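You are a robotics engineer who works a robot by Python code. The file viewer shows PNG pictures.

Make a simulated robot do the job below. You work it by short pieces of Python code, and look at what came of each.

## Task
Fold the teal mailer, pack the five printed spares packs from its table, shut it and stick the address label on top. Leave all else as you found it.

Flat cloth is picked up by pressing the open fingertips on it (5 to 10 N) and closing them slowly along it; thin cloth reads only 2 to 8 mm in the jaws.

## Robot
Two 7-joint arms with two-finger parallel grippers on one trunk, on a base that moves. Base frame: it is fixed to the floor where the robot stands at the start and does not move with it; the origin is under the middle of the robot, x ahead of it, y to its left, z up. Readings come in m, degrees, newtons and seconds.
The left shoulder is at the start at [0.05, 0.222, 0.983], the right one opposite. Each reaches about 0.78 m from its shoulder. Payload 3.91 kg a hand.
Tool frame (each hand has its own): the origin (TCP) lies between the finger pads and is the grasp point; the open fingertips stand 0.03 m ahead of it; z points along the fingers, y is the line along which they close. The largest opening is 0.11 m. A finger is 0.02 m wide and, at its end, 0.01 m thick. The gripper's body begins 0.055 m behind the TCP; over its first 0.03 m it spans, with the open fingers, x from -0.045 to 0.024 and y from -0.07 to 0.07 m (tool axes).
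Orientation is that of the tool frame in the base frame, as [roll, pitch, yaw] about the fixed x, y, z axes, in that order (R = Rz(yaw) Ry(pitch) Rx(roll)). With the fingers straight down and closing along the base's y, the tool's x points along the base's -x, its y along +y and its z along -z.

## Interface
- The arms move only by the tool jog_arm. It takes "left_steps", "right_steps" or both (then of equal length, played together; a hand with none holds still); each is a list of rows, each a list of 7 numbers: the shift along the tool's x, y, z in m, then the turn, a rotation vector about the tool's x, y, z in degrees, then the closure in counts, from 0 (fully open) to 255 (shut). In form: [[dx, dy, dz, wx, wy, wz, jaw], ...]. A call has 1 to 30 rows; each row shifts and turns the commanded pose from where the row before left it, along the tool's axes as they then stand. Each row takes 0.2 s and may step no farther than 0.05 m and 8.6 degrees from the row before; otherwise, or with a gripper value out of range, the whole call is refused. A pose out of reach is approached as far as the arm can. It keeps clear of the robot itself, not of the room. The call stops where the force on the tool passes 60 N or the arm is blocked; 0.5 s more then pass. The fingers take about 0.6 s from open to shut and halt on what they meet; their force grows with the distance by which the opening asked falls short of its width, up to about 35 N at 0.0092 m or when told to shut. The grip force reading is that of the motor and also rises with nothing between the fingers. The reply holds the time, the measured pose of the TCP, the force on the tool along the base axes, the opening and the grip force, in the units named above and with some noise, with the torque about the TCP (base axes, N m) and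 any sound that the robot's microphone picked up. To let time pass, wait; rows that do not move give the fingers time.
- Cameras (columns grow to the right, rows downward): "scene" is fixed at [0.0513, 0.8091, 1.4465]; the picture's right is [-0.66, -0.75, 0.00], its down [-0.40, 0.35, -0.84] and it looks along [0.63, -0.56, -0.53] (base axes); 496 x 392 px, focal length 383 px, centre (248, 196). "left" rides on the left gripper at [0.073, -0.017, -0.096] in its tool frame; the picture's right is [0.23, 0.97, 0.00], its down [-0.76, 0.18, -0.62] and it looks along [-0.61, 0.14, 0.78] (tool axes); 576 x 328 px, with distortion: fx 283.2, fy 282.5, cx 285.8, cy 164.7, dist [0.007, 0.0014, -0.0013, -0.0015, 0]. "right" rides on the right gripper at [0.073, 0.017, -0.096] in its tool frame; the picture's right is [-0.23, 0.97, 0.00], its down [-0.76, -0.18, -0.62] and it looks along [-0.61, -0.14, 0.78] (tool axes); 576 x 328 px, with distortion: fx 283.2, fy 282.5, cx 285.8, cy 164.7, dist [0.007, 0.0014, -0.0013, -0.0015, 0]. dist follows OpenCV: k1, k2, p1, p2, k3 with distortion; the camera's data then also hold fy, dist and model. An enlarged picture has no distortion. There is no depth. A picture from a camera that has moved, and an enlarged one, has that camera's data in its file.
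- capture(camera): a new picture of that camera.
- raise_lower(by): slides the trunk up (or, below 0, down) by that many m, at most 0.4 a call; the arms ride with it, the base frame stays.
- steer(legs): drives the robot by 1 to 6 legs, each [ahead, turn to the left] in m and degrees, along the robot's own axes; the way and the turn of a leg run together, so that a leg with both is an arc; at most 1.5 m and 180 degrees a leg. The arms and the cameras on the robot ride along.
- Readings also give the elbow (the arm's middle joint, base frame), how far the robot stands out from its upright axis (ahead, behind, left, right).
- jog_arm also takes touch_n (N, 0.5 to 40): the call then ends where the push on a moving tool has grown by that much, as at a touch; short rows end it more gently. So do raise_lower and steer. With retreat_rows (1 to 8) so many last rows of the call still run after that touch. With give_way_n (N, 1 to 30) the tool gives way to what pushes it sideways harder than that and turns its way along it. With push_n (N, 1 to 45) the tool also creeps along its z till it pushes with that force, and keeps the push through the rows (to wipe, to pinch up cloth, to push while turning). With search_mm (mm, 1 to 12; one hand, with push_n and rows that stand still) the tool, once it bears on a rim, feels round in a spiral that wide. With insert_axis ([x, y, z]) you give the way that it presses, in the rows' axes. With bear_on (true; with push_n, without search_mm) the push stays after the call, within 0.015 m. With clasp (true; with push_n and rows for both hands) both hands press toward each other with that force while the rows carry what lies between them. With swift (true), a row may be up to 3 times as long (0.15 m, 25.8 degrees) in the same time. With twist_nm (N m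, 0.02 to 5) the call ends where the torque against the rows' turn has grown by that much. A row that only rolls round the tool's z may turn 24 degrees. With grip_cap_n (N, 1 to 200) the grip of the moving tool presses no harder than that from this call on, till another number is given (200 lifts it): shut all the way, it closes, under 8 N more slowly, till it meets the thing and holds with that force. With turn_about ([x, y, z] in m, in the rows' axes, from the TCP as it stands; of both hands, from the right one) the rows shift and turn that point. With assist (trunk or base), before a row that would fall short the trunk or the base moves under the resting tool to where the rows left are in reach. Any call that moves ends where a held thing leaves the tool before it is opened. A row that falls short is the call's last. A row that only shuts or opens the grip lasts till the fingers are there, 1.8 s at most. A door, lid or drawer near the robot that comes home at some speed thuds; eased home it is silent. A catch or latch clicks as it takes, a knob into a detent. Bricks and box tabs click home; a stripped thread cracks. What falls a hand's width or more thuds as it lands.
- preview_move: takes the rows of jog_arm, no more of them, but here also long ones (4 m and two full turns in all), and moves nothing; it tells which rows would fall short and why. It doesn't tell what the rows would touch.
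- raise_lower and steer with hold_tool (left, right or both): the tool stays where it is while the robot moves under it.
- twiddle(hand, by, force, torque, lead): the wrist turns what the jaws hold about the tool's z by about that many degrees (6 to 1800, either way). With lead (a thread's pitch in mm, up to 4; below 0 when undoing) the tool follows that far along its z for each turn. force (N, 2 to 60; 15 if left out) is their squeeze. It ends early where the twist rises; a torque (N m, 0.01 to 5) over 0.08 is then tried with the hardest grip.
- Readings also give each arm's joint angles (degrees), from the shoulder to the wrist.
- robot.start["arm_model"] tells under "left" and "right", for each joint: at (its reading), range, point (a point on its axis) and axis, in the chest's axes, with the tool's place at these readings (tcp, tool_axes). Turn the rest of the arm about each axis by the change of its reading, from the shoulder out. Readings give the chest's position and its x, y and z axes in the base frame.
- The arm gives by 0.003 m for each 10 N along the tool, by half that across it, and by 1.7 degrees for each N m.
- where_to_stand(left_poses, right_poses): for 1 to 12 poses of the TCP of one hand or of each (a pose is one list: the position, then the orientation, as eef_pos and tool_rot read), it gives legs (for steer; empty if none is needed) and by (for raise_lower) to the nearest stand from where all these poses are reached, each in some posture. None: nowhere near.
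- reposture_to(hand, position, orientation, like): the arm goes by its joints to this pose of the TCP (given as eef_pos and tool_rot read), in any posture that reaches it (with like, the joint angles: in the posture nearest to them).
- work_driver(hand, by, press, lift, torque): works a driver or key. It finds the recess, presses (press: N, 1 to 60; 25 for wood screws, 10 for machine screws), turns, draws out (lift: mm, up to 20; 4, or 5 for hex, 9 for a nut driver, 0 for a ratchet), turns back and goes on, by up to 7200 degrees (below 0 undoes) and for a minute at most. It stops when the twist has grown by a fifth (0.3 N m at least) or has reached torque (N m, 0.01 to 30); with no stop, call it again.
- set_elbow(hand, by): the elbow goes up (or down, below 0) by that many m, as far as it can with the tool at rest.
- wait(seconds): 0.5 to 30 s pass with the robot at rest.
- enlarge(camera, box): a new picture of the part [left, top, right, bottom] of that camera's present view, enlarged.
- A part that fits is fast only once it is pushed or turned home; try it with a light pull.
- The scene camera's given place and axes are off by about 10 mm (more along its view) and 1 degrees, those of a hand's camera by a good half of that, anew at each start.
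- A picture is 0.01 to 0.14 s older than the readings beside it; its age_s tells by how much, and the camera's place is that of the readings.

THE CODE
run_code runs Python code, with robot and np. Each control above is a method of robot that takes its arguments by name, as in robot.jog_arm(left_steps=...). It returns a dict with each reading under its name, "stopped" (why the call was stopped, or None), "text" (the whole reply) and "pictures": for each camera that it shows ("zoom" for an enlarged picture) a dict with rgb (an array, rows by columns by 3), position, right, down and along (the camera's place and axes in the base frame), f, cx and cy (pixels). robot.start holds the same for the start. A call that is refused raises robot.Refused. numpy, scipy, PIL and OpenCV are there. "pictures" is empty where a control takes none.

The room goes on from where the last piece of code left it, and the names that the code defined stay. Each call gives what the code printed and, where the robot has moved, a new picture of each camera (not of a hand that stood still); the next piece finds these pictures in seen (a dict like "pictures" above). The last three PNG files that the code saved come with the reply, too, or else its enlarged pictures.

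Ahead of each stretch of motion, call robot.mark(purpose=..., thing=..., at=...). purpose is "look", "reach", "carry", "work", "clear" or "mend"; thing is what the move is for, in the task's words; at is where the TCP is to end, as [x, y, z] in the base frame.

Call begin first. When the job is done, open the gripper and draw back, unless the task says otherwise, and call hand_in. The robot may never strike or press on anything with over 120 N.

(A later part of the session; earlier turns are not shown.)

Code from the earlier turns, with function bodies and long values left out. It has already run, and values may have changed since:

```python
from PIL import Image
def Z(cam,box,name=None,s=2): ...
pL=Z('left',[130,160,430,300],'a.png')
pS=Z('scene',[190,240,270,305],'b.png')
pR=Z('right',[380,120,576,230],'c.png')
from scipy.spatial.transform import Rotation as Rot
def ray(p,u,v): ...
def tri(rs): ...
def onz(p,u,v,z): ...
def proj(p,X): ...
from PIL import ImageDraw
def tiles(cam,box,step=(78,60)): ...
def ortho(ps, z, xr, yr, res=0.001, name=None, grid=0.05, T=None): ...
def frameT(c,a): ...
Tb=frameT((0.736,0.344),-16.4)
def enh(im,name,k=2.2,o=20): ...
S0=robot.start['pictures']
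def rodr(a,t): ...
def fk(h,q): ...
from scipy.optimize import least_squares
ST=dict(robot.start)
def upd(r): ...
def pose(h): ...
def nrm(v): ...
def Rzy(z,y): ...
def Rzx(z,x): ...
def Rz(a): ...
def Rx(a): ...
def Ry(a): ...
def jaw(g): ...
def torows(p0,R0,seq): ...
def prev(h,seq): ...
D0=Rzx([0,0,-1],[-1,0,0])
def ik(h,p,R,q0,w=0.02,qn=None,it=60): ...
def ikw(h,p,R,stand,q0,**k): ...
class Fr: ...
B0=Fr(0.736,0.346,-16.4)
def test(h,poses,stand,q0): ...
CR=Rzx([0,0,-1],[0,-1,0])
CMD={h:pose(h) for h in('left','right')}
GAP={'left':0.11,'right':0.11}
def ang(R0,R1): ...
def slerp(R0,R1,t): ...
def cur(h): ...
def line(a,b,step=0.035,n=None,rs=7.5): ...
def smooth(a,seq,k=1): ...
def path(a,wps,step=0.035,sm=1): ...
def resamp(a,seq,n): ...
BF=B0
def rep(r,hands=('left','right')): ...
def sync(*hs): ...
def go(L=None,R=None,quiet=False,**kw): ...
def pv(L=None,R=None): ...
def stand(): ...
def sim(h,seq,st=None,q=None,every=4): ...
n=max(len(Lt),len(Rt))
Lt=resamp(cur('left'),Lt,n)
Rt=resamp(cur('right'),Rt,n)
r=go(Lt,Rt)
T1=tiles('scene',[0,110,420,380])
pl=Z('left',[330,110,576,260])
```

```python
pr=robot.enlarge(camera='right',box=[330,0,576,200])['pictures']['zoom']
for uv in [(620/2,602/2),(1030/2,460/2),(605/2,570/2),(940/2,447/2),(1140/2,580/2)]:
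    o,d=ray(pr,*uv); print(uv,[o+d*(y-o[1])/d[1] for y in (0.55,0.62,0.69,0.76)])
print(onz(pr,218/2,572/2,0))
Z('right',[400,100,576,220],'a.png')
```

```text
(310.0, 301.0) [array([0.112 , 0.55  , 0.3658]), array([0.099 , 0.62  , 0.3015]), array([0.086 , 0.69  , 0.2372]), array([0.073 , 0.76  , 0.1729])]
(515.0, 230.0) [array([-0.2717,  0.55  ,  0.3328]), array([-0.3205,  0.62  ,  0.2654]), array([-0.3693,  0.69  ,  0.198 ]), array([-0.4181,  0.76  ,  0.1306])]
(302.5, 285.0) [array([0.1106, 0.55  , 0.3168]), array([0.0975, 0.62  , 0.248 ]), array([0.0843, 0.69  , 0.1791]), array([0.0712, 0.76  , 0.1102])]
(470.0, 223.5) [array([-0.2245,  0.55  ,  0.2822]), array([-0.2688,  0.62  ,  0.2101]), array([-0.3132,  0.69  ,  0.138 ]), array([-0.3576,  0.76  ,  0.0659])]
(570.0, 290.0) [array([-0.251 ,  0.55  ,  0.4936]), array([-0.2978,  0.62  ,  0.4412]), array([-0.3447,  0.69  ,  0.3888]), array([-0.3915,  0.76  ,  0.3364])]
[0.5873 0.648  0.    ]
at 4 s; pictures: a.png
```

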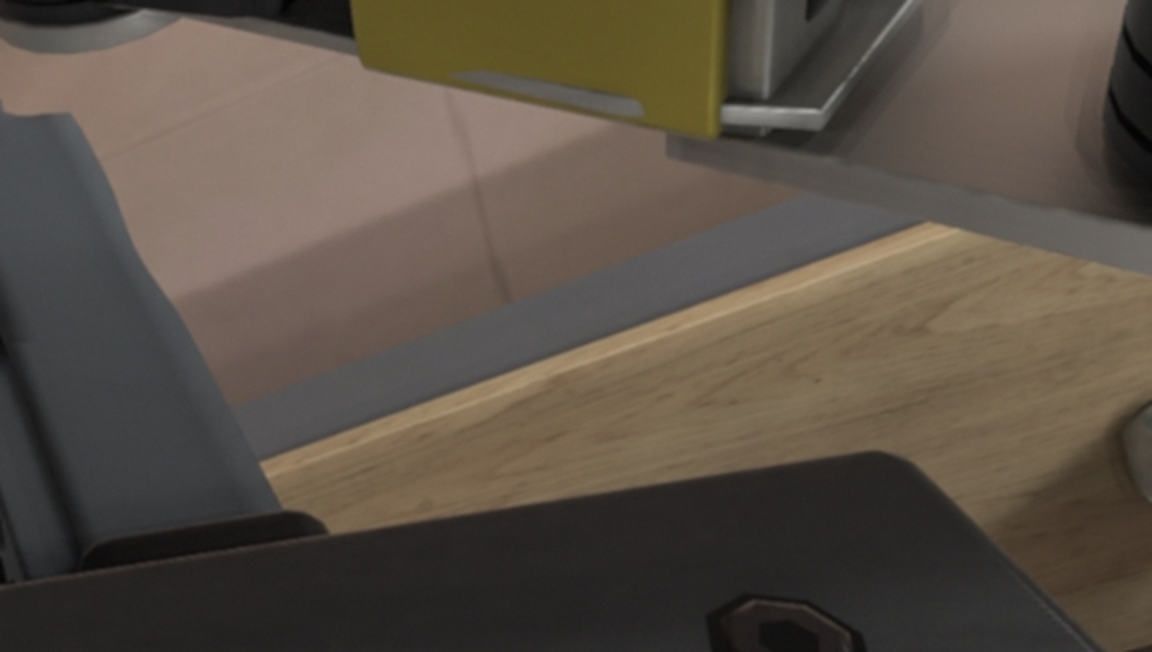

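```python
robot.mark(purpose='reach',thing='teal mailer',at=[0.68,0.24,0.98])
r=upd(robot.steer(legs=[[0,90],[0.39,-96]])); sync(); rep(r); print(ST['robot x, y, heading'],stand(),ST['stands out'])
```

```text
t 13.0 stopped: None
  left tcp [0.6747 0.2294 0.9793] tipB [-0.0259 -0.1291  0.1593] dev mm [0. 0. 0.] deg 0.0 gap 0.0001 gF 27.3
      F_B [ 0.2  0.8 -0.8] T_B [ 0.02 -0.02 -0.01] q [  95.   22.  -80.   97.   96. -101.   66.] elb [0.62 0.5  1.11]
  right tcp [0.5159 0.0666 0.9605] tipB [-0.1323 -0.3302  0.1405] dev mm [0. 0. 0.] deg 0.0 gap 0.0453 gF 0.1
      F_B [0.7 0.7 0.4] T_B [0.01 0.   0.  ] q [  92.   44.  -76.  136.  102. -100.   14.] elb [ 0.48 -0.22  1.1 ]
  >> cut short: leg 2
[0.2476, 0.2262, -6.5] (0.2508, 0.2267, np.float64(-6.493941853608865), 1.085) [0.467, 0.293, 0.377, 0.479]
at 13 s; pictures: scene, right, left
```

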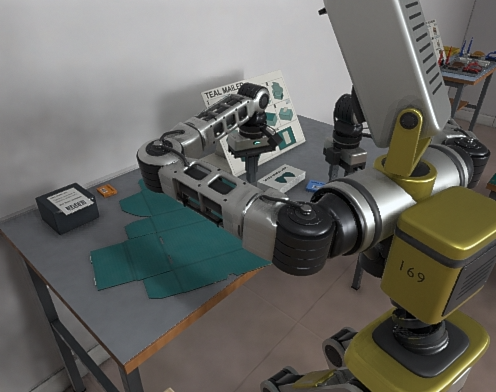

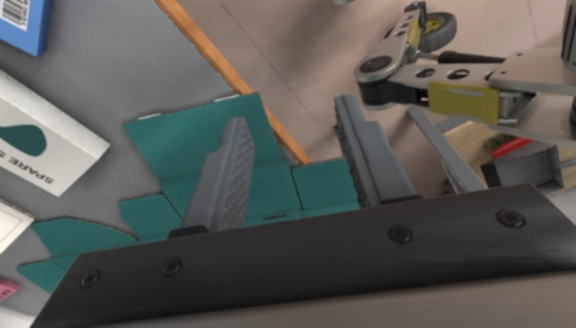

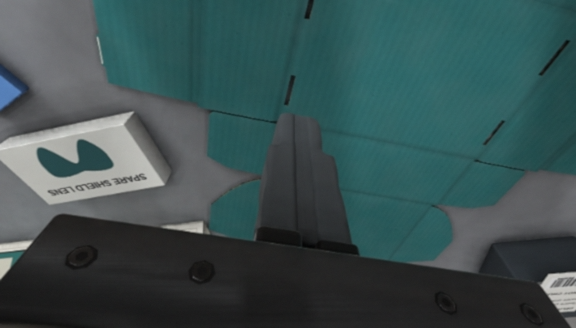

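```python
P2={k:v for k,v in seen.items()}
def htiles(cam,nx=3,ny=2,ymax=270):
    ps=[]
    w=576/nx;h=ymax/ny
    for j in range(ny):
        for i in range(nx):
            ps.append(robot.enlarge(camera=cam,box=[int(max(0,i*w-8)),int(max(0,j*h-8)),int(min(576,(i+1)*w+8)),int(min(328,(j+1)*h+8))])['pictures']['zoom'])
    return ps
HL2=htiles('left'); HR2=htiles('right')
TP2={h:pose(h) for h in('left','right')}
enh(ortho(HL2,0.793,(-0.2,0.42),(-0.42,0.33),0.0006,T=Tb),'a.png',1.7,10)
enh(ortho(HR2,0.793,(-0.2,0.42),(-0.42,0.33),0.0006,T=Tb),'b.png',1.7,10)
enh(ortho(T1,0.793,(-0.2,0.42),(-0.42,0.33),0.0006,T=Tb),'c.png',2.2,20)
```

```text
at 13 s; pictures: a.png, b.png, c.png
```

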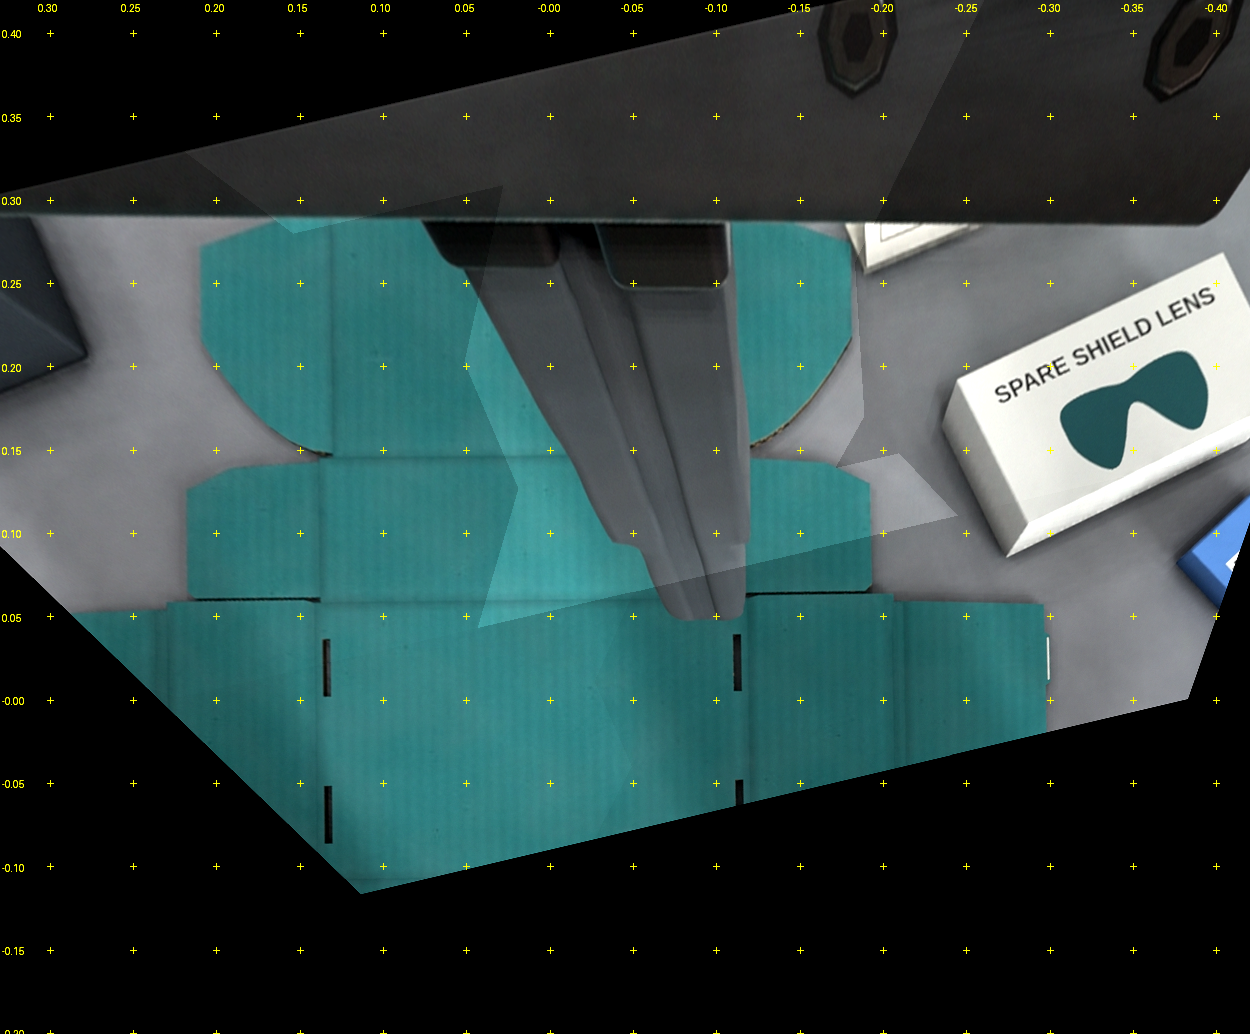

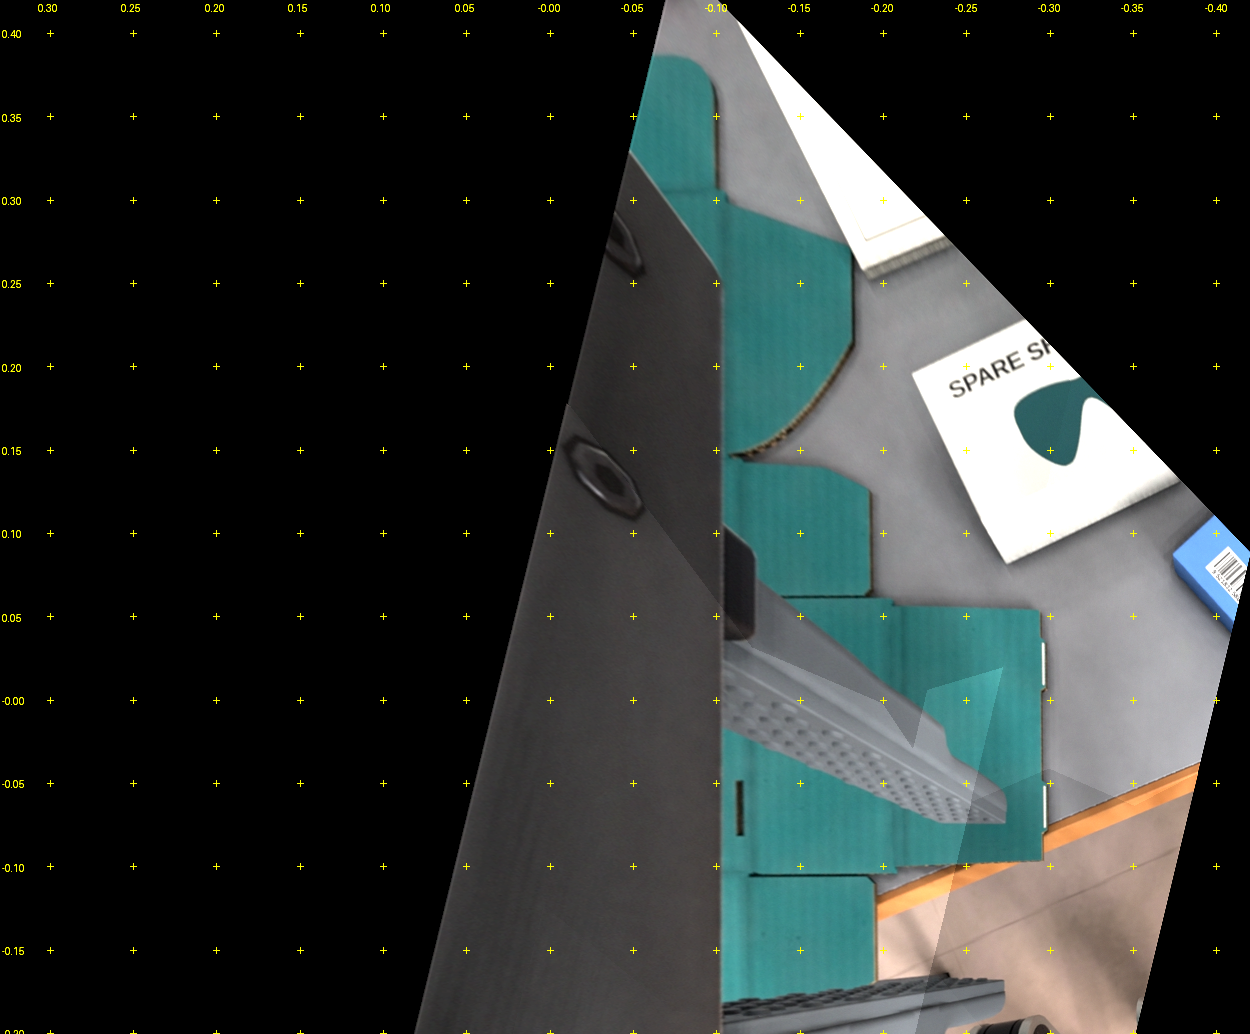

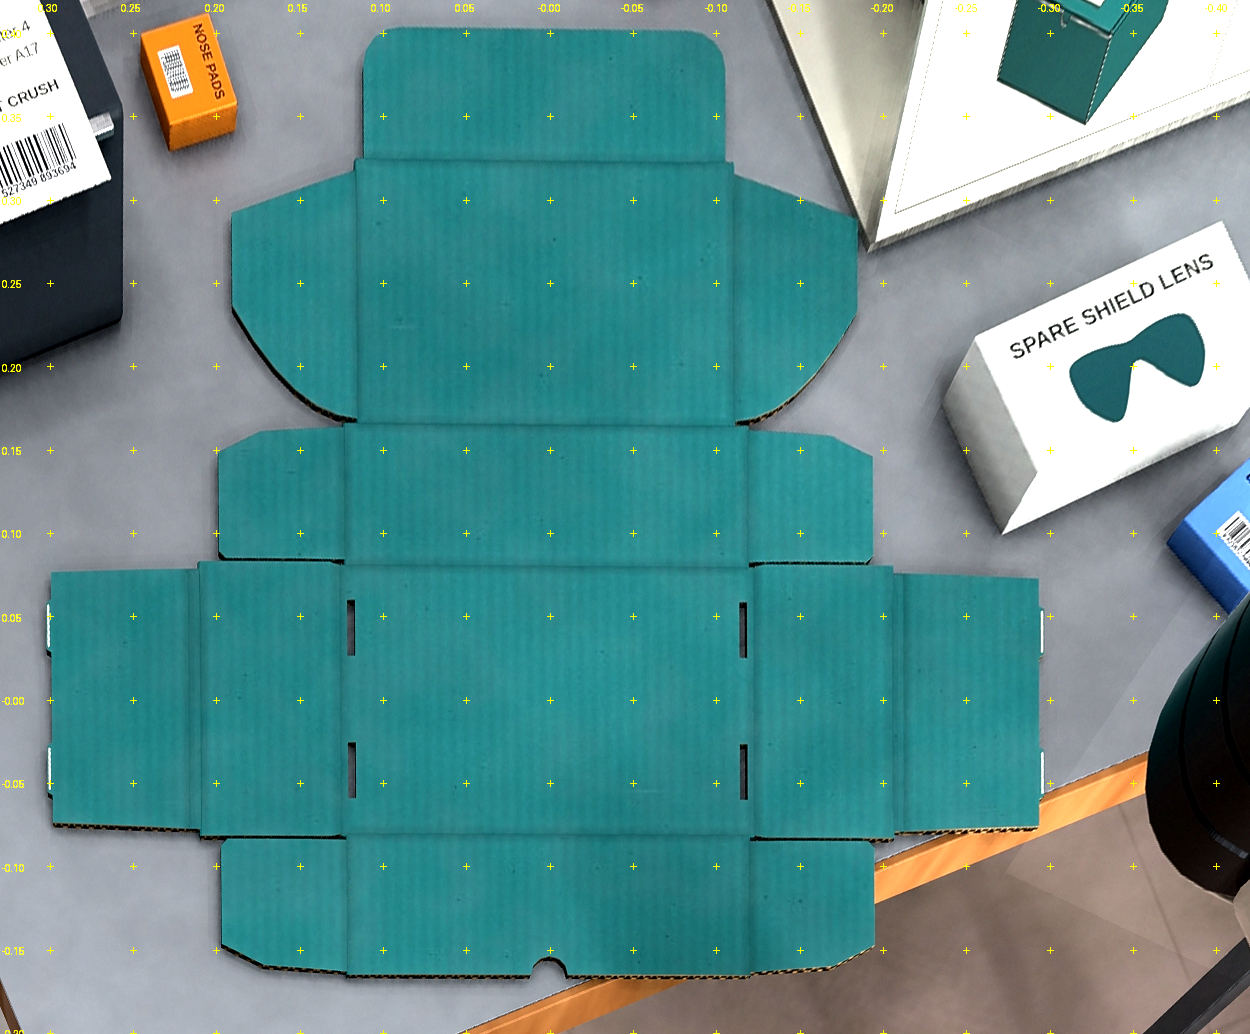

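```python
def camR(p): return np.stack([p['right'],p['down'],p['along']],1)
OBS=[]  # (cam, picture-pose, normalized xy, feature, sigma)
def addP(cam,p,X,f,s=0.0012):
    c=(np.asarray(X)-p['position'])@camR(p); OBS.append((cam,{k:p[k] for k in('position','right','down','along')},c[:2]/c[2],f,s))
def addpx(cam,p,u,v,f,s=0.0012):
    o,d=ray(p,u,v); addP(cam,p,o+d,f,s)
def oB(u,v): return Tb(np.array([0.42-v*0.0006,0.33-u*0.0006,0.793]))
sc=dict(sLB=(351,628),sLF=(352,770),sRB=(743,630),sRF=(743.5,771.5),iRB=(1038.5,579),iRF=(1038.5,825),iLB=(51.5,573),iLF=(53.5,823),oRB=(892.5,567),oLB=(199,563),eRB=(872.5,456),eLB=(219,451),wLB=(232,213),wRB=(857,220),
  wb=(1003,534),wt1=(976,337),wt2=(1037,472),wt3=(1223,221),card=(870,252),disp=(121,321),tLB=(356,159),tRB=(733,162))
lf=dict(sLB=(327,668),sLF=(328.5,815),sRB=(737,662.5),iRB=(1043.5,604),oRB=(893,594),eRB=(869.5,483),eLB=(187,490),oLB=(167,603),wLB=(201,246),wRB=(851,243),wb=(1007,556),wt1=(958,380),wt2=(1030,521),wt3=(1223,253),card=(866,274),disp=(88,356))
rt=dict(sRF=(740,808),iRB=(1040,610),iRF=(1043,860),oRB=(893,599),eRB=(870,490),wRB=(851,247),wb=(1007,563),wt1=(912,373),card=(868,279),tRB=(727,192))
for f,uv in sc.items(): addP('scene',S0['scene'],oB(*uv),f,0.0006)
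for f,uv in lf.items(): addP('left',HL2[0],oB(*uv),f,0.002)
for f,uv in rt.items(): addP('right',HR2[0],oB(*uv),f,0.002)
addpx('left',pL,393/2,284/2,'nRF',.002);addpx('left',pL,457/2,308/2,'nLF',.002)
addpx('scene',pS,579/2,427/2,'nRF',.0006);addpx('scene',pS,474/2,460/2,'nLF',.0006)
addpx('right',pR,1135/2,325/2,'nLF',.002);addpx('right',pR,1047/2,323/2,'nRF',.002)
addpx('right',pR,290/2,352/2,'eRF',.002); addP('scene',S0['scene'],oB(874,944),'eRF',.0006);addP('scene',S0['scene'],oB(221.5,943),'eLF',.0006)
o1=lambda u,v:np.array([0.95-v*0.0007,0.45-u*0.0007,0.793])
for f,uv in dict(sRB=(297.5,303),sRF=(264,423.5),eRF=(337,603),nRF=(61,553),nLF=(28,543)).items(): addP('left',pl,o1(*uv),f,0.002)
for cam,p,uv,f in [('left',S0['left'],(344,64),'legFL'),('right',S0['right'],(472,23),'legFL')]: addpx(cam,p,*uv,f,0.008)
addpx('right',pr,218/2,572/2,'legFL',0.008)
SYM=dict(sB=(0.043,0.118),sF=(-0.043,0.118),iB=(0.075,0.296),iF=(-0.075,0.296),oB=(0.082,0.208),eB=(0.148,0.196),eF=(-0.148,0.196),wB=(0.29,0.188),tB=(0.324,0.113),nF=(-0.165,0.011))
FREE=dict(wb=(0.757,0.055,0.79),wt1=(0.83,0.07,0.82),wt2=(0.757,0.055,0.82),wt3=(0.86,-0.09,0.82),card=(0.94,0.085,0.79),disp=(1.02,0.52,0.79),legFL=(0.58,0.66,0))
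FIX={}
EXTRA=[]
def corr(p,x):
    R=camR(p); return p['position']+R@x[:3], R@Rot.from_rotvec(x[3:6]).as_matrix()
def BA():
    sk=list(SYM); fk_=list(FREE)
    x0=np.r_[np.zeros(18),0.72,0.35,-16.4,0.793,np.ravel([SYM[k] for k in sk]),np.ravel([FREE[k] for k in fk_])]
    def unpack(x):
        cams=dict(scene=x[0:6],left=x[6:12],right=x[12:18]); b=x[18:22]
        s=dict(zip(sk,x[22:22+2*len(sk)].reshape(-1,2))); fr=dict(zip(fk_,x[22+2*len(sk):].reshape(-1,3)))
        return cams,b,s,fr
    def res(x):
        cams,b,s,fr=unpack(x); r=[]; Rb=Rz(b[2])
        for cam,p,xy,f,sg in OBS:
            if f in FIX: X=FIX[f]
            elif f in fr: X=fr[f]
            else:
                uv=s[f[0]+f[2]]; X=Rb@np.array([uv[0],uv[1]*(1 if f[1]=='L' else -1),0])+np.array([b[0],b[1],b[3]])
            o,R=corr(p,cams[cam]); c=(X-o)@R; r+=list((c[:2]/c[2]-xy)/sg)
        r+=list(cams['scene']/np.array([.008,.008,.015,.012,.012,.012]))
        for h in('left','right'): r+=list(cams[h]/np.array([.004,.004,.005,.008,.008,.008]))
        for k in 'sie': r.append((s[k+'B'][0]+s[k+'F'][0])/0.0005); r.append((s[k+'B'][1]-s[k+'F'][1])/0.0005)
        r.append(fr['legFL'][2]/0.005)
        for k in('wb','card'): r.append((fr[k][2]-b[3]+0.003)/0.002)
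        for e in EXTRA: r.append(e(cams,b,s,fr))
        return np.array(r)
    o=least_squares(res,x0,loss='soft_l1',x_scale=0.01)
    cams,b,s,fr=unpack(o.x); sd=np.sqrt(np.diag(np.linalg.pinv(o.jac.T@o.jac)))
    for k,v in cams.items(): print(k,np.round(v[:3]*1000,1),np.round(np.degrees(v[3:]),2))
    print('blank',b,'sd',sd[18:22]); print({k:np.round(v,4).tolist() for k,v in s.items()}); print({k:np.round(v,4).tolist() for k,v in fr.items()})
    rr=res(o.x)[:2*len(OBS)].reshape(-1,2); print('rms',np.sqrt((rr**2).mean()),[(OBS[i][0],OBS[i][3],np.round(rr[i],1).tolist()) for i in np.where(np.abs(rr).max(1)>2.2)[0]])
    return cams,b,s,fr
CAL,bb,ss,ff=BA()
Z('left',[250,95,350,175],'a.png'); Z('right',[190,80,390,180],'b.png')
print({k:(v if k!='rgb' else 0) for k,v in seen['left'].items()})
```

```text
scene [ 11.1   2.5 -12.1] [-0.07  0.07 -0.69]
left [-1.8 -4.1  1.5] [-0.24 -0.61 -0.17]
right [-3.5  2.9 -3. ] [ 0.    0.49 -0.02]
blank [  0.7102   0.3486 -15.7099   0.8023] sd [0.0019 0.0013 0.0968 0.0039]
{'sB': [0.0418, 0.1165], 'sF': [-0.0419, 0.1165], 'iB': [0.0731, 0.2937], 'iF': [-0.0732, 0.2937], 'oB': [0.08, 0.2067], 'eB': [0.1442, 0.1944], 'eF': [-0.1441, 0.1944], 'wB': [0.2842, 0.1857], 'tB': [0.3174, 0.1122], 'nF': [-0.1622, 0.0112]}
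{'wb': [0.7343, 0.0574, 0.8006], 'wt1': [0.8179, 0.0718, 0.827], 'wt2': [0.7379, 0.0547, 0.8236], 'wt3': [0.8446, -0.0845, 0.8257], 'card': [0.915, 0.0891, 0.8011], 'disp': [0.993, 0.5305, 0.8009], 'legFL': [0.5817, 0.6611, -0.0003]}
rms 0.4503308477414905 []
{'position': array([0.6005, 0.2318, 1.0763]), 'right': array([0.0543, 0.9986, 0.0038]), 'down': array([ 0.7806, -0.0448,  0.6233]), 'along': array([ 0.6225, -0.0309, -0.782 ]), 'f': 283.2, 'cx': 285.8, 'cy': 164.7, 'fy': 282.5, 'dist': array([ 0.007 ,  0.0014, -0.0013, -0.0015,  0.    ]), 'model': 'radial', 'age_s': 0.026, 'rgb': 0}
at 13 s; pictures: a.png, b.png
```

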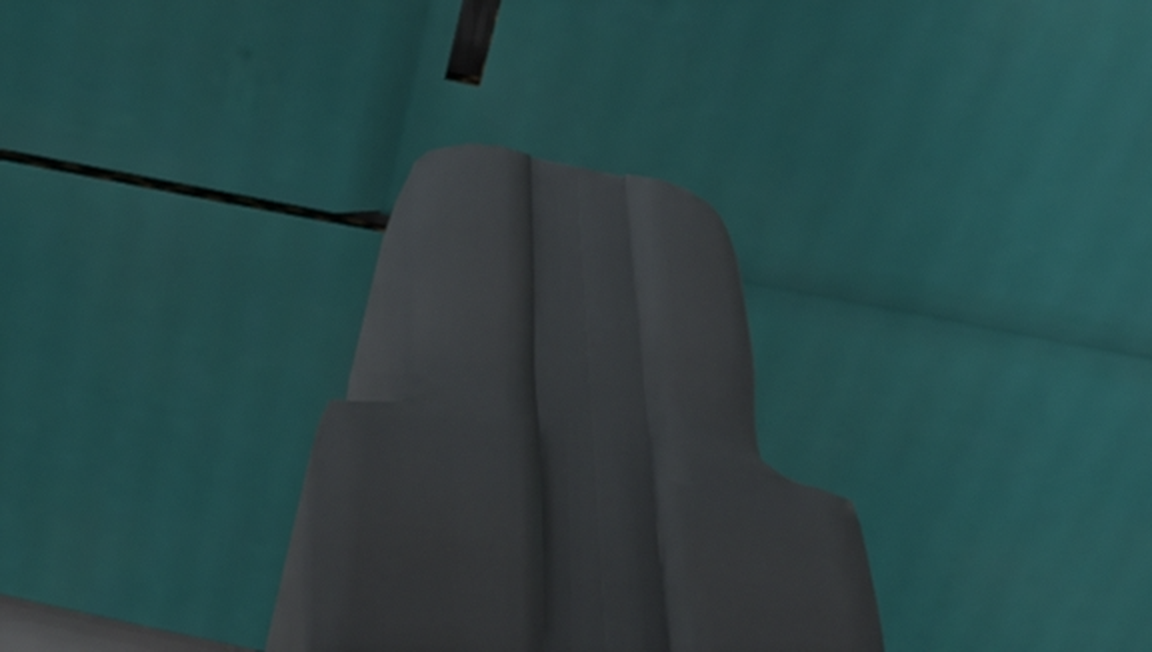

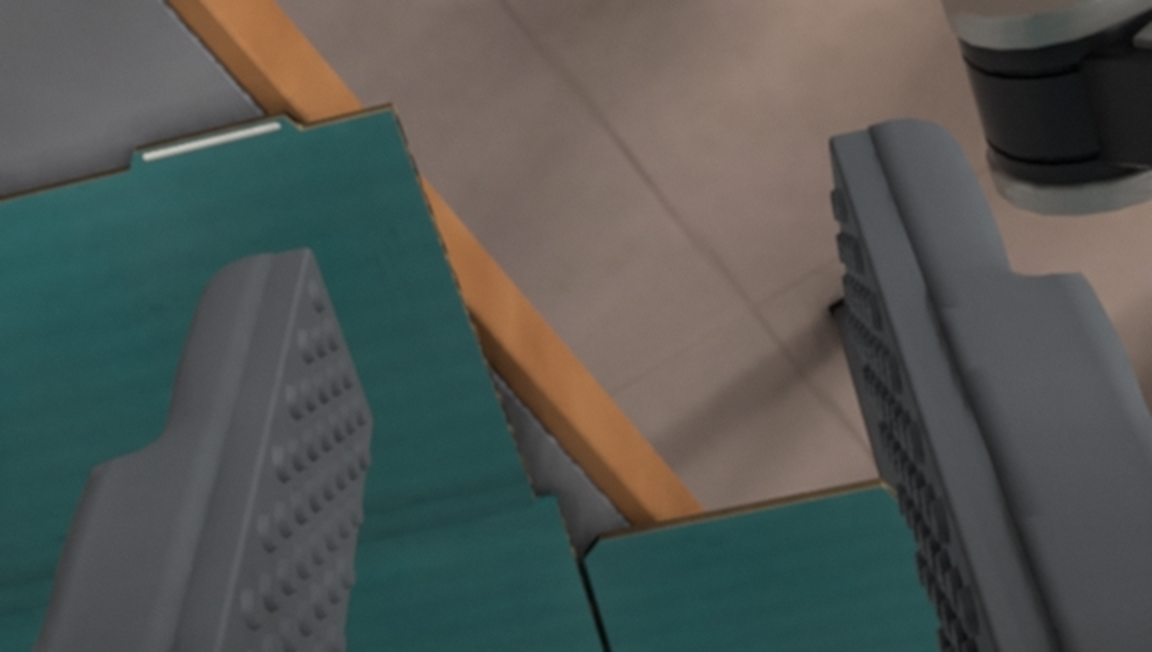

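```python
pa=robot.enlarge(camera='left',box=[250,95,350,175])['pictures']['zoom']; pb=robot.enlarge(camera='right',box=[190,80,390,180])['pictures']['zoom']
p,R=TP2['left']; FIX['ltip']=p+R@np.array([0.01,0,0.03]); addpx('left',pa,578/2,166/2,'ltip',0.004)
p,R=TP2['right']
for i,(uv,t) in enumerate([((309,249),(0.01,-0.0226,0.03)),((372,420),(-0.01,-0.0226,0.03)),((831,138),(0.01,0.0226,0.03))]):
    FIX['rt%d'%i]=p+R@np.array(t); addpx('right',pb,uv[0]/2,uv[1]/2,'rt%d'%i,0.004)
CAL,bb,ss,ff=BA()
def C(cam,p):
    if isinstance(p,list): return [C(cam,q) for q in p]
    q=dict(p); o,R=corr(p,CAL[cam]); q['position']=o; q['right'],q['down'],q['along']=R.T; return q
ZT=bb[3]-0.003
B0=Fr(*bb[:3]); BF=B0
enh(ortho(C('scene',T1),bb[3],(-0.22,0.2),(-0.33,0.33),0.0005,T=B0.T()),'a.png')
enh(ortho(C('scene',T1),ZT,(0.45,1.25),(-0.5,0.85),0.001),'b.png',1.6,10)
```

```text
scene [ 11.5   3.6 -10.8] [-0.07  0.06 -0.7 ]
left [-1.9 -5.3  2.3] [-0.27 -0.57 -0.17]
right [-3.2  3.4 -2. ] [ 0.16  0.49 -0.03]
blank [  0.7098   0.3487 -15.698    0.8014] sd [0.0011 0.0008 0.0922 0.0021]
{'sB': [0.0417, 0.1164], 'sF': [-0.0419, 0.1164], 'iB': [0.0731, 0.2933], 'iF': [-0.0731, 0.2933], 'oB': [0.08, 0.2065], 'eB': [0.1441, 0.1942], 'eF': [-0.144, 0.1942], 'wB': [0.2839, 0.1855], 'tB': [0.317, 0.1121], 'nF': [-0.1622, 0.0111]}
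{'wb': [0.734, 0.0577, 0.7998], 'wt1': [0.8174, 0.0721, 0.8261], 'wt2': [0.7375, 0.055, 0.8226], 'wt3': [0.8439, -0.0837, 0.8249], 'card': [0.9144, 0.0894, 0.8001], 'disp': [0.9923, 0.5304, 0.8001], 'legFL': [0.5803, 0.661, -0.0004]}
rms 0.48321999108463803 [('left', 'nRF', [-0.9, 2.3])]
at 13 s; pictures: a.png, b.png
```

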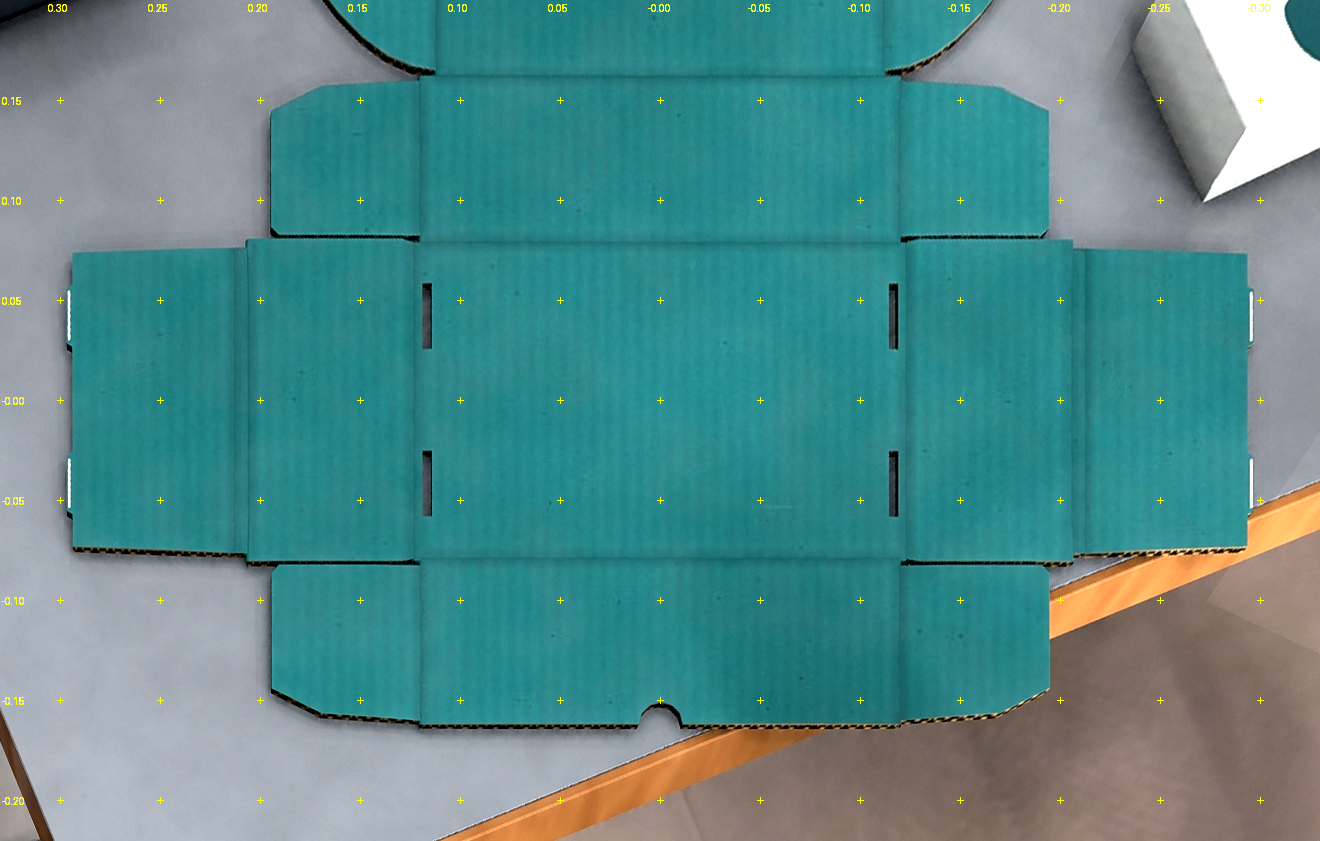

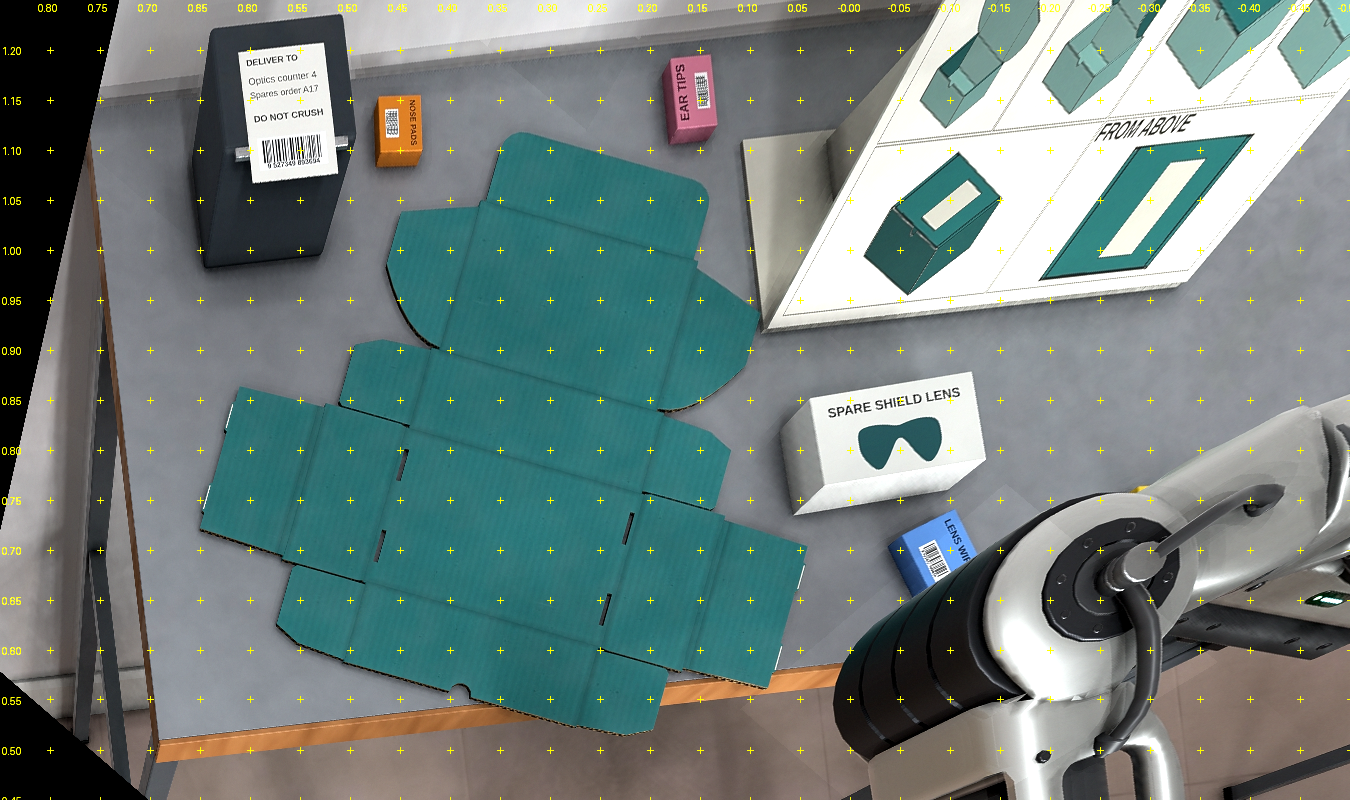

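```python
UH=0.079; HW=0.083
def fork(phi,rho,s,g,v=-0.107,off=0.0,F=None):
    F=F or B0
    Rl=Ry(-(90-rho))@CR; z=Rl[:,2]; ein=-Rl[:,1]
    f=np.radians(phi); w=np.array([-np.cos(f),0,np.sin(f)]); n=np.array([-np.sin(f),0,-np.cos(f)])
    H=np.array([-UH,v,0.0015])
    if phi<=rho: pt=H+HW*w+0.0015*n+s*z
    else: pt=H+(HW-s)*w+0.0015*n
    return F.tip(pt+ein*(g/2-off),Rl,g)
Ra=path('right',[fork(0,57,-0.04,0.07,off=0.006),fork(0,57,0.028,0.07,off=0.006)+(0.02,)])
La=path('left',[B0.tip((-0.005,0.05,0.05),D0),B0.tip((-0.005,0.05,0.009),D0)+(0.015,)])
La=resamp(cur('left'),La,len(Ra)-1)
pv(La,Ra); sim('right',Ra,every=3); sim('left',La)
for p,R,g in Ra: print(B0.inv(p+0.03*R[:,2]+R[:,1]*g/2),B0.inv(p+0.03*R[:,2]-R[:,1]*g/2))
```

```text
11 rows: every row is in reach
   0 e=0.000 [ 92.  35. -79. 137.  96. -99.  22.] elb [ 0.51 -0.18  1.1 ] d=0.25
   3 e=0.000 [  93.    7.  -91.  131.   78. -101.   42.] elb [ 0.57 -0.05  1.1 ] d=0.28
   6 e=0.000 [  92.  -16. -101.  116.   67. -104.   51.] elb [0.57 0.07 1.09] d=0.35
   9 e=0.000 [  83.  -14. -105.  111.   56. -104.   45.] elb [0.56 0.06 1.04] d=0.37
   10 e=0.000 [  82.  -13. -107.  109.   54. -102.   44.] elb [0.56 0.05 1.04] d=0.37
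   0 e=0.000 [  93.   27.  -81.  100.   95. -100.   63.] elb [0.61 0.53 1.1 ] d=0.41
   4 e=0.000 [ 86.  45. -84. 104.  88. -94.  50.] elb [0.57 0.61 1.07] d=0.39
   8 e=0.000 [ 81.  50. -87. 102.  84. -88.  43.] elb [0.55 0.63 1.05] d=0.40
   9 e=0.000 [ 80.  50. -87. 102.  82. -86.  43.] elb [0.55 0.63 1.05] d=0.40
[-0.1415 -0.2927  0.1177] [-0.0931 -0.2934  0.1217]
[-0.1499 -0.2617  0.1032] [-0.0985 -0.2624  0.1118]
[-0.1581 -0.2308  0.0887] [-0.1041 -0.2313  0.1023]
[-0.1661 -0.1998  0.0741] [-0.11   -0.2003  0.0933]
[-0.1739 -0.1689  0.0595] [-0.1163 -0.1692  0.0846]
[-0.1815 -0.1379  0.0449] [-0.123  -0.1381  0.0763]
[-0.1851 -0.1147  0.0301] [-0.1256 -0.1148  0.067 ]
[-0.1796 -0.107   0.016 ] [-0.1209 -0.107   0.0541]
[-0.1703 -0.107   0.0018] [-0.1116 -0.107   0.0399]
[-0.161  -0.107  -0.0125] [-0.1023 -0.107   0.0256]
[-0.1518 -0.107  -0.0268] [-0.0931 -0.107   0.0114]
at 13 s; pictures: scene
```

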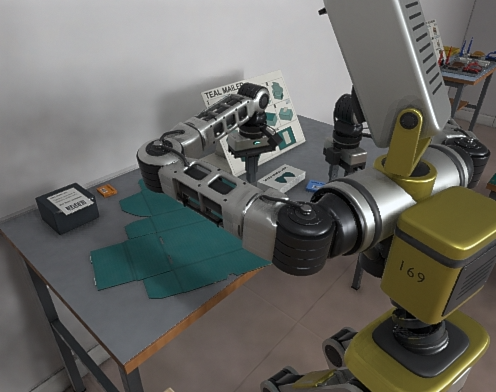

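```python
robot.mark(purpose='reach',thing='teal mailer, front wall',at=Ra[-1][0].tolist())
r=go(La,Ra)
robot.mark(purpose='work',thing='teal mailer, hold the base down',at=B0.tip((-0.005,0.05,0.003),D0)[0].tolist())
r=go(L=[cur('left')]*3,push_n=18,bear_on=True)
print(r['text'])
```

```text
t 15.5 stopped: None
  left tcp [0.7184 0.398  0.8394] tipB [-0.0052  0.05    0.011 ] dev mm [-0.2 -0.1  2. ] deg 0.3 gap 0.0001 gF 27.1
      F_B [-0.3  0.2 -0.1] T_B [-0.01  0.03 -0.02] q [ 80.  50. -87. 102.  82. -86.  43.] elb [0.56 0.64 1.05]
  right tcp [0.5464 0.2833 0.8153] tipB [-0.1233 -0.107  -0.0082] dev mm [-0.9  0.1 -0.5] deg 0.2 gap 0.0701 gF 0.0
      F_B [-0.2 -0.2 -0.4] T_B [ 0.   -0.01  0.  ] q [  92.  -17. -113.  110.   62.  -92.   50.] elb [0.56 0.07 1.08]
  >> left joints allow a turn about the tool's z of: [210.0, -130.0] | right joints allow a turn about the tool's z of: [140.0, -220.0]
t 16.3 stopped: None
  left tcp [0.7191 0.3977 0.8334] tipB [-0.0042  0.0498  0.005 ] dev mm [ 0.5 -0.4 -4. ] deg 0.4 gap 0.0001 gF 27.5
      F_B [-5.1  1.9 20. ] T_B [0.06 0.18 0.02] q [ 79.  50. -88. 102.  82. -86.  43.] elb [0.55 0.63 1.04]
  >> left joints allow a turn about the tool's z of: [210.0, -130.0]
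time: 16.3
left_eef_pos: [0.7191, 0.3977, 0.8334]
left_tool_rot: [179.9, 0.4, 164.3]
left_ft_force: [-4.4, 3.2, 20.0]
left_mean force: [-1.12, 0.79, 7.77]
left_still pressing with: 18
left_torque: [0.11, 0.16, 0.02]
left_finger_gap: 0.0001
left_gripper_force: 27.5
left_joint angles: [79.0, 49.8, -87.5, 101.9, 81.6, -85.7, 43.0]
left_elbow: [0.5536, 0.6336, 1.0442]
right_eef_pos: [0.5453, 0.283, 0.8162]
right_tool_rot: [-146.9, 0.1, -105.5]
right_ft_force: [-0.4, 0.1, -0.7]
right_mean force: [-0.24, -0.23, -0.2]
right_torque: [0.03, 0.0, -0.01]
right_finger_gap: 0.0701
right_gripper_force: 0.1
right_joint angles: [92.1, -16.8, -112.6, 109.8, 61.7, -92.4, 50.5]
right_elbow: [0.5662, 0.0737, 1.0879]
left joints allow a turn about the tool's z of: [210.0, -130.0]
trunk travel left (down, up): [-0.327, 0.156]
robot x, y, heading: [0.2477, 0.2263, -6.5]
stands out: [0.492, 0.293, 0.499, 0.293]
chest position: [0.2496, 0.2282, 1.0849]
chest axes: [[0.9936, -0.1132, 0.0018], [0.1132, 0.9936, 0.0005], [-0.0019, -0.0003, 1.0]]
at 16 s; pictures: scene, right, left
```

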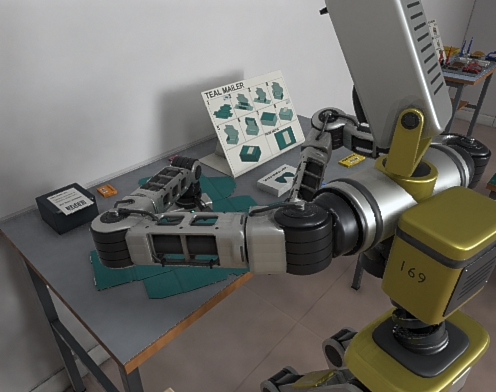

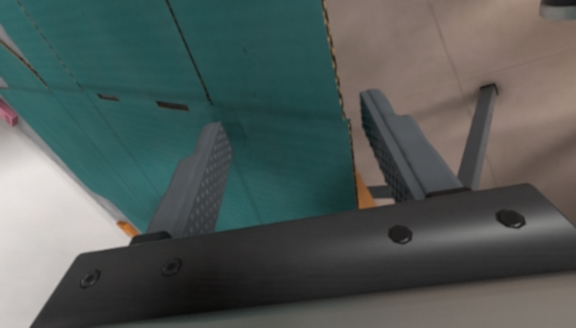

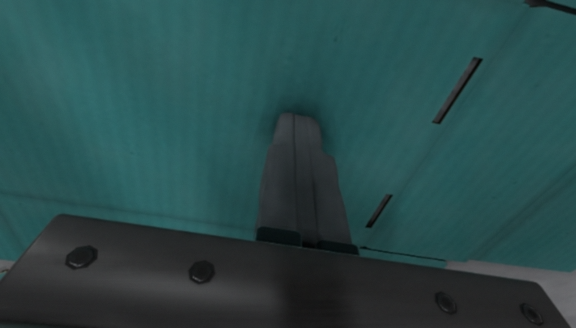

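```python
EXTRA.append(lambda cams,b,s,fr:(b[3]-0.8036)/0.0005)
CAL,bb,ss,ff=BA()
ZT=bb[3]-0.003; B0=Fr(*bb[:3]); BF=B0
sync('left')
TH=0.003
def boxmodel(a):
    # a: dict of angles; returns dict name->polygon (n,3) in box frame (mid-plane)
    g=lambda k:a.get(k,0.0); P={}
    z0=np.array([0,0,TH/2])
    P['base']=np.array([[-UH,-.1225,0],[UH,-.1225,0],[UH,.1225,0],[-UH,.1225,0]])+z0
    for nm,su in(('F',-1),('B',1)):
        Rw=Ry(-su*g(nm)); o=np.array([su*UH,0,0])+z0
        P[nm]=np.array([[0,-.12,0],[su*HW,-.12,0],[su*HW,.12,0],[0,.12,0]])@Rw.T+o
        for sn,sv in(('L',1),('R',-1)):
            Re=Rx(sv*g('e'+nm+sn))
            e=np.array([[.003,0,0],[.003,.074,0],[.065,.074,0],[.078,.05,0],[.081,0,0]])*[su,sv,1]
            P['e'+nm+sn]=(e@Re.T+[0,sv*.12,0])@Rw.T+o
        if nm=='B':
            Rl=Rw@Ry(-g('lid')); ol=o+Rw@np.array([HW+.0005,0,0])
            P['lid']=np.array([[0,-.112,0],[.1545,-.112,0],[.1545,.112,0],[0,.112,0]])@Rl.T+ol
            for sn,sv in(('L',1),('R',-1)):
                w=np.array([[.002,0,0],[.004,.015,0],[.017,.037,0],[.04,.057,0],[.066,.0735,0],[.1215,.0735,0],[.148,0,0]])*[1,sv,1]
                P['w'+sn]=(w@Rx(sv*g('w'+sn)).T+[0,sv*.112,0])@Rl.T+ol
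            t=np.array([[0,-.108,0],[.06,-.108,0],[.078,-.09,0],[.078,.09,0],[.06,.108,0],[0,.108,0]])
            P['tuck']=(t@Ry(-g('tuck')).T+[.1545,0,0])@Rl.T+ol
    for sn,sv in(('L',1),('R',-1)):
        R1=Rx(sv*g('o'+sn)); o=np.array([0,sv*.1225,0])+z0
        P['o'+sn]=np.array([[-.08,0,0],[.08,0,0],[.08,sv*.084,0],[-.08,sv*.084,0]])@R1.T+o
        o2=o+R1@np.array([0,sv*.084,0])+R1@Rx(sv*g('i'+sn)/2)@np.array([0,sv*.006,0]); R2=R1@Rx(sv*g('i'+sn))
        P['i'+sn]=np.array([[-.076,0,0],[.076,0,0],[.073,sv*.081,0],[-.073,sv*.081,0]])@R2.T+o2
    return P
def overlay(cam,p,F,a,name,s=2,k=1.5,pts=(),only=None):
    q=C(cam,p); im=Image.fromarray(np.clip(p['rgb'].astype(float)*k,0,255).astype(np.uint8)); im=im.resize((im.width*s,im.height*s),Image.LANCZOS); d=ImageDraw.Draw(im)
    if a is not None:
        for nm,poly in boxmodel(a).items():
            if only and nm not in only: continue
            W=poly@F.R.T+F.c
            for i in range(len(W)):
                X=np.linspace(W[i],W[(i+1)%len(W)],25); X=X[((X-q['position'])@q['along'])>0.03]
                if len(X)>1: d.line([tuple(x) for x in proj(q,X)*s],fill=(255,60,60),width=1)
    for X in pts:
        u,v=proj(q,X)*s; d.ellipse([u-3,v-3,u+3,v+3],outline=(255,255,0))
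    im.save(name); return im
overlay('right',seen['right'],B0,{},'a.png'); overlay('left',seen['left'],B0,{},'b.png')
```

```text
scene [ 12.8   2.2 -11.9] [-0.06  0.03 -0.71]
left [-2.1 -4.9  0.2] [-0.32 -0.58 -0.18]
right [-3.   3.4 -3.3] [ 0.03  0.49 -0.05]
blank [  0.709    0.3483 -15.672    0.8035] sd [0.0008 0.0007 0.0894 0.0005]
{'sB': [0.0417, 0.1164], 'sF': [-0.0418, 0.1163], 'iB': [0.073, 0.2932], 'iF': [-0.073, 0.2932], 'oB': [0.0799, 0.2064], 'eB': [0.1441, 0.1941], 'eF': [-0.144, 0.1941], 'wB': [0.2838, 0.1855], 'tB': [0.317, 0.112], 'nF': [-0.1621, 0.0111]}
{'wb': [0.7332, 0.0576, 0.8019], 'wt1': [0.8166, 0.072, 0.8281], 'wt2': [0.7366, 0.055, 0.8249], 'wt3': [0.8431, -0.0837, 0.8272], 'card': [0.9136, 0.0893, 0.8023], 'disp': [0.9913, 0.5302, 0.8023], 'legFL': [0.5815, 0.6615, -0.0003]}
rms 0.49705358304869574 [('left', 'nRF', [-0.9, 2.2]), ('right', 'rt2', [-2.2, 0.2])]
at 16 s; pictures: a.png, b.png
```

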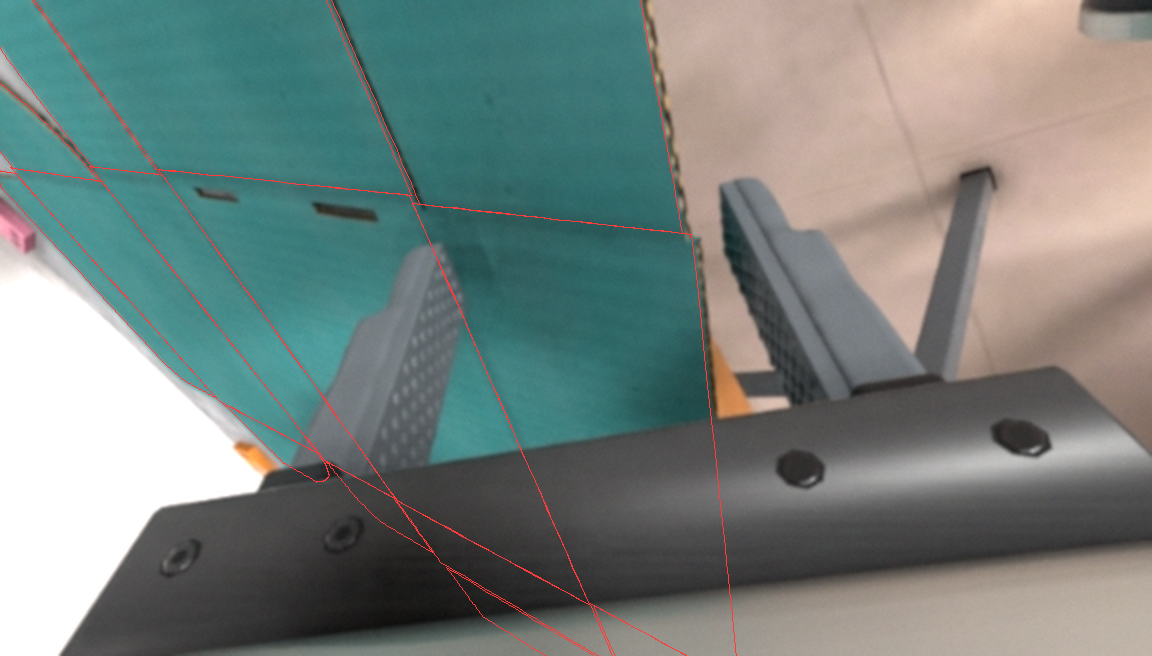

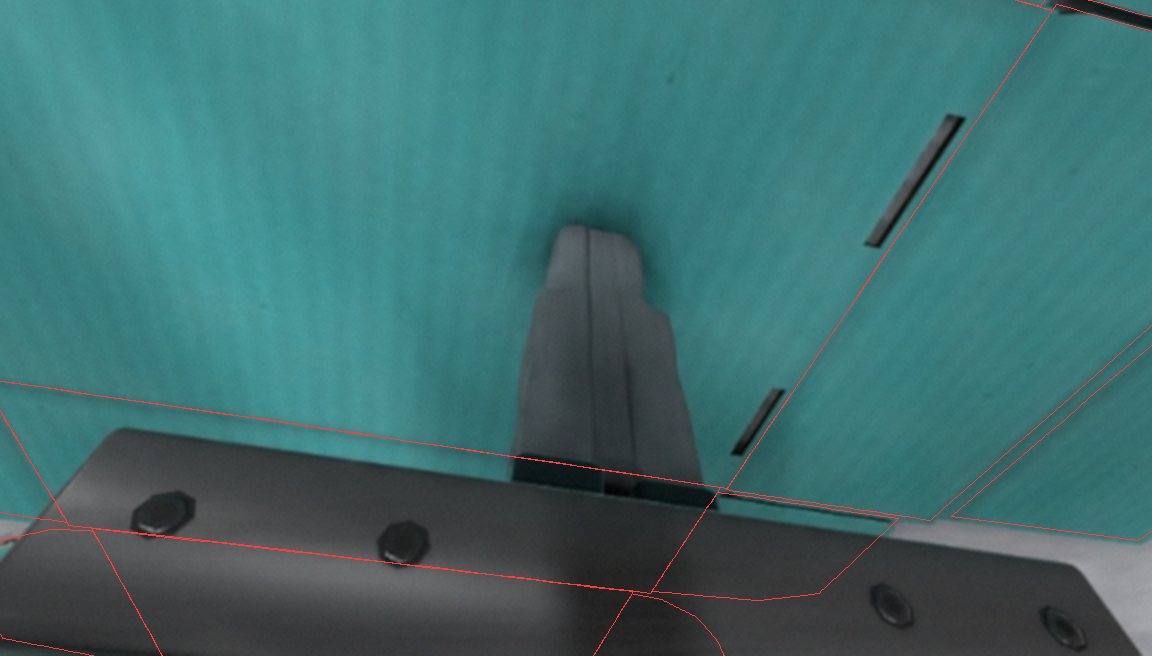

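```python
seq=[fork(0,57,0.033,0.07,off=0.002)]
for phi in [4,10,17,24,32,40,48,56,64,72,80,88,96,104,112,118,120]:
    seq.append(fork(phi,np.interp(phi,[0,20,92],[57,58,90]),np.interp(phi,[0,10,40],[0.033,0.027,0.022]),np.interp(phi,[20,80],[0.07,0.04]),v=np.interp(phi,[40,100],[-0.107,-0.095])))
seq+=[seq[-1]]*4
pv(R=seq)
robot.mark(purpose='work',thing='teal mailer, fold the front wall',at=seq[-1][0].tolist())
r=go(R=seq); print([l for l in r['text'].split('\n') if 'force' in l or 'press' in l])
pz=robot.capture(camera='right')['pictures']['right']; overlay('right',pz,B0,{'F':120},'a.png')
```

```text
22 rows: every row is in reach
t 20.8 stopped: None
  right tcp [0.6522 0.2644 0.8871] tipB [-0.0323 -0.096   0.0566] dev mm [-2.4 -0.5  1.5] deg 0.7 gap 0.0408 gF 1.2
      F_B [-3.3 -0.5  3.2] T_B [0.02 0.18 0.06] q [ 91.   0. -93.  84.  92. -87.   3.] elb [ 0.57 -0.01  1.09]
  >> right joints allow a turn about the tool's z of: [170.0, -170.0]
['left_ft_force: [0.5, 0.3, 18.8]', 'left_mean force: [0.03, 0.21, 18.73]', 'left_still pressing with: 18', 'left_gripper_force: 26.4', 'right_ft_force: [-3.3, 0.4, 3.2]', 'right_mean force: [-2.84, 0.18, 3.36]', 'right_gripper_force: 1.2']
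at 21 s; pictures: scene, right, a.png
```

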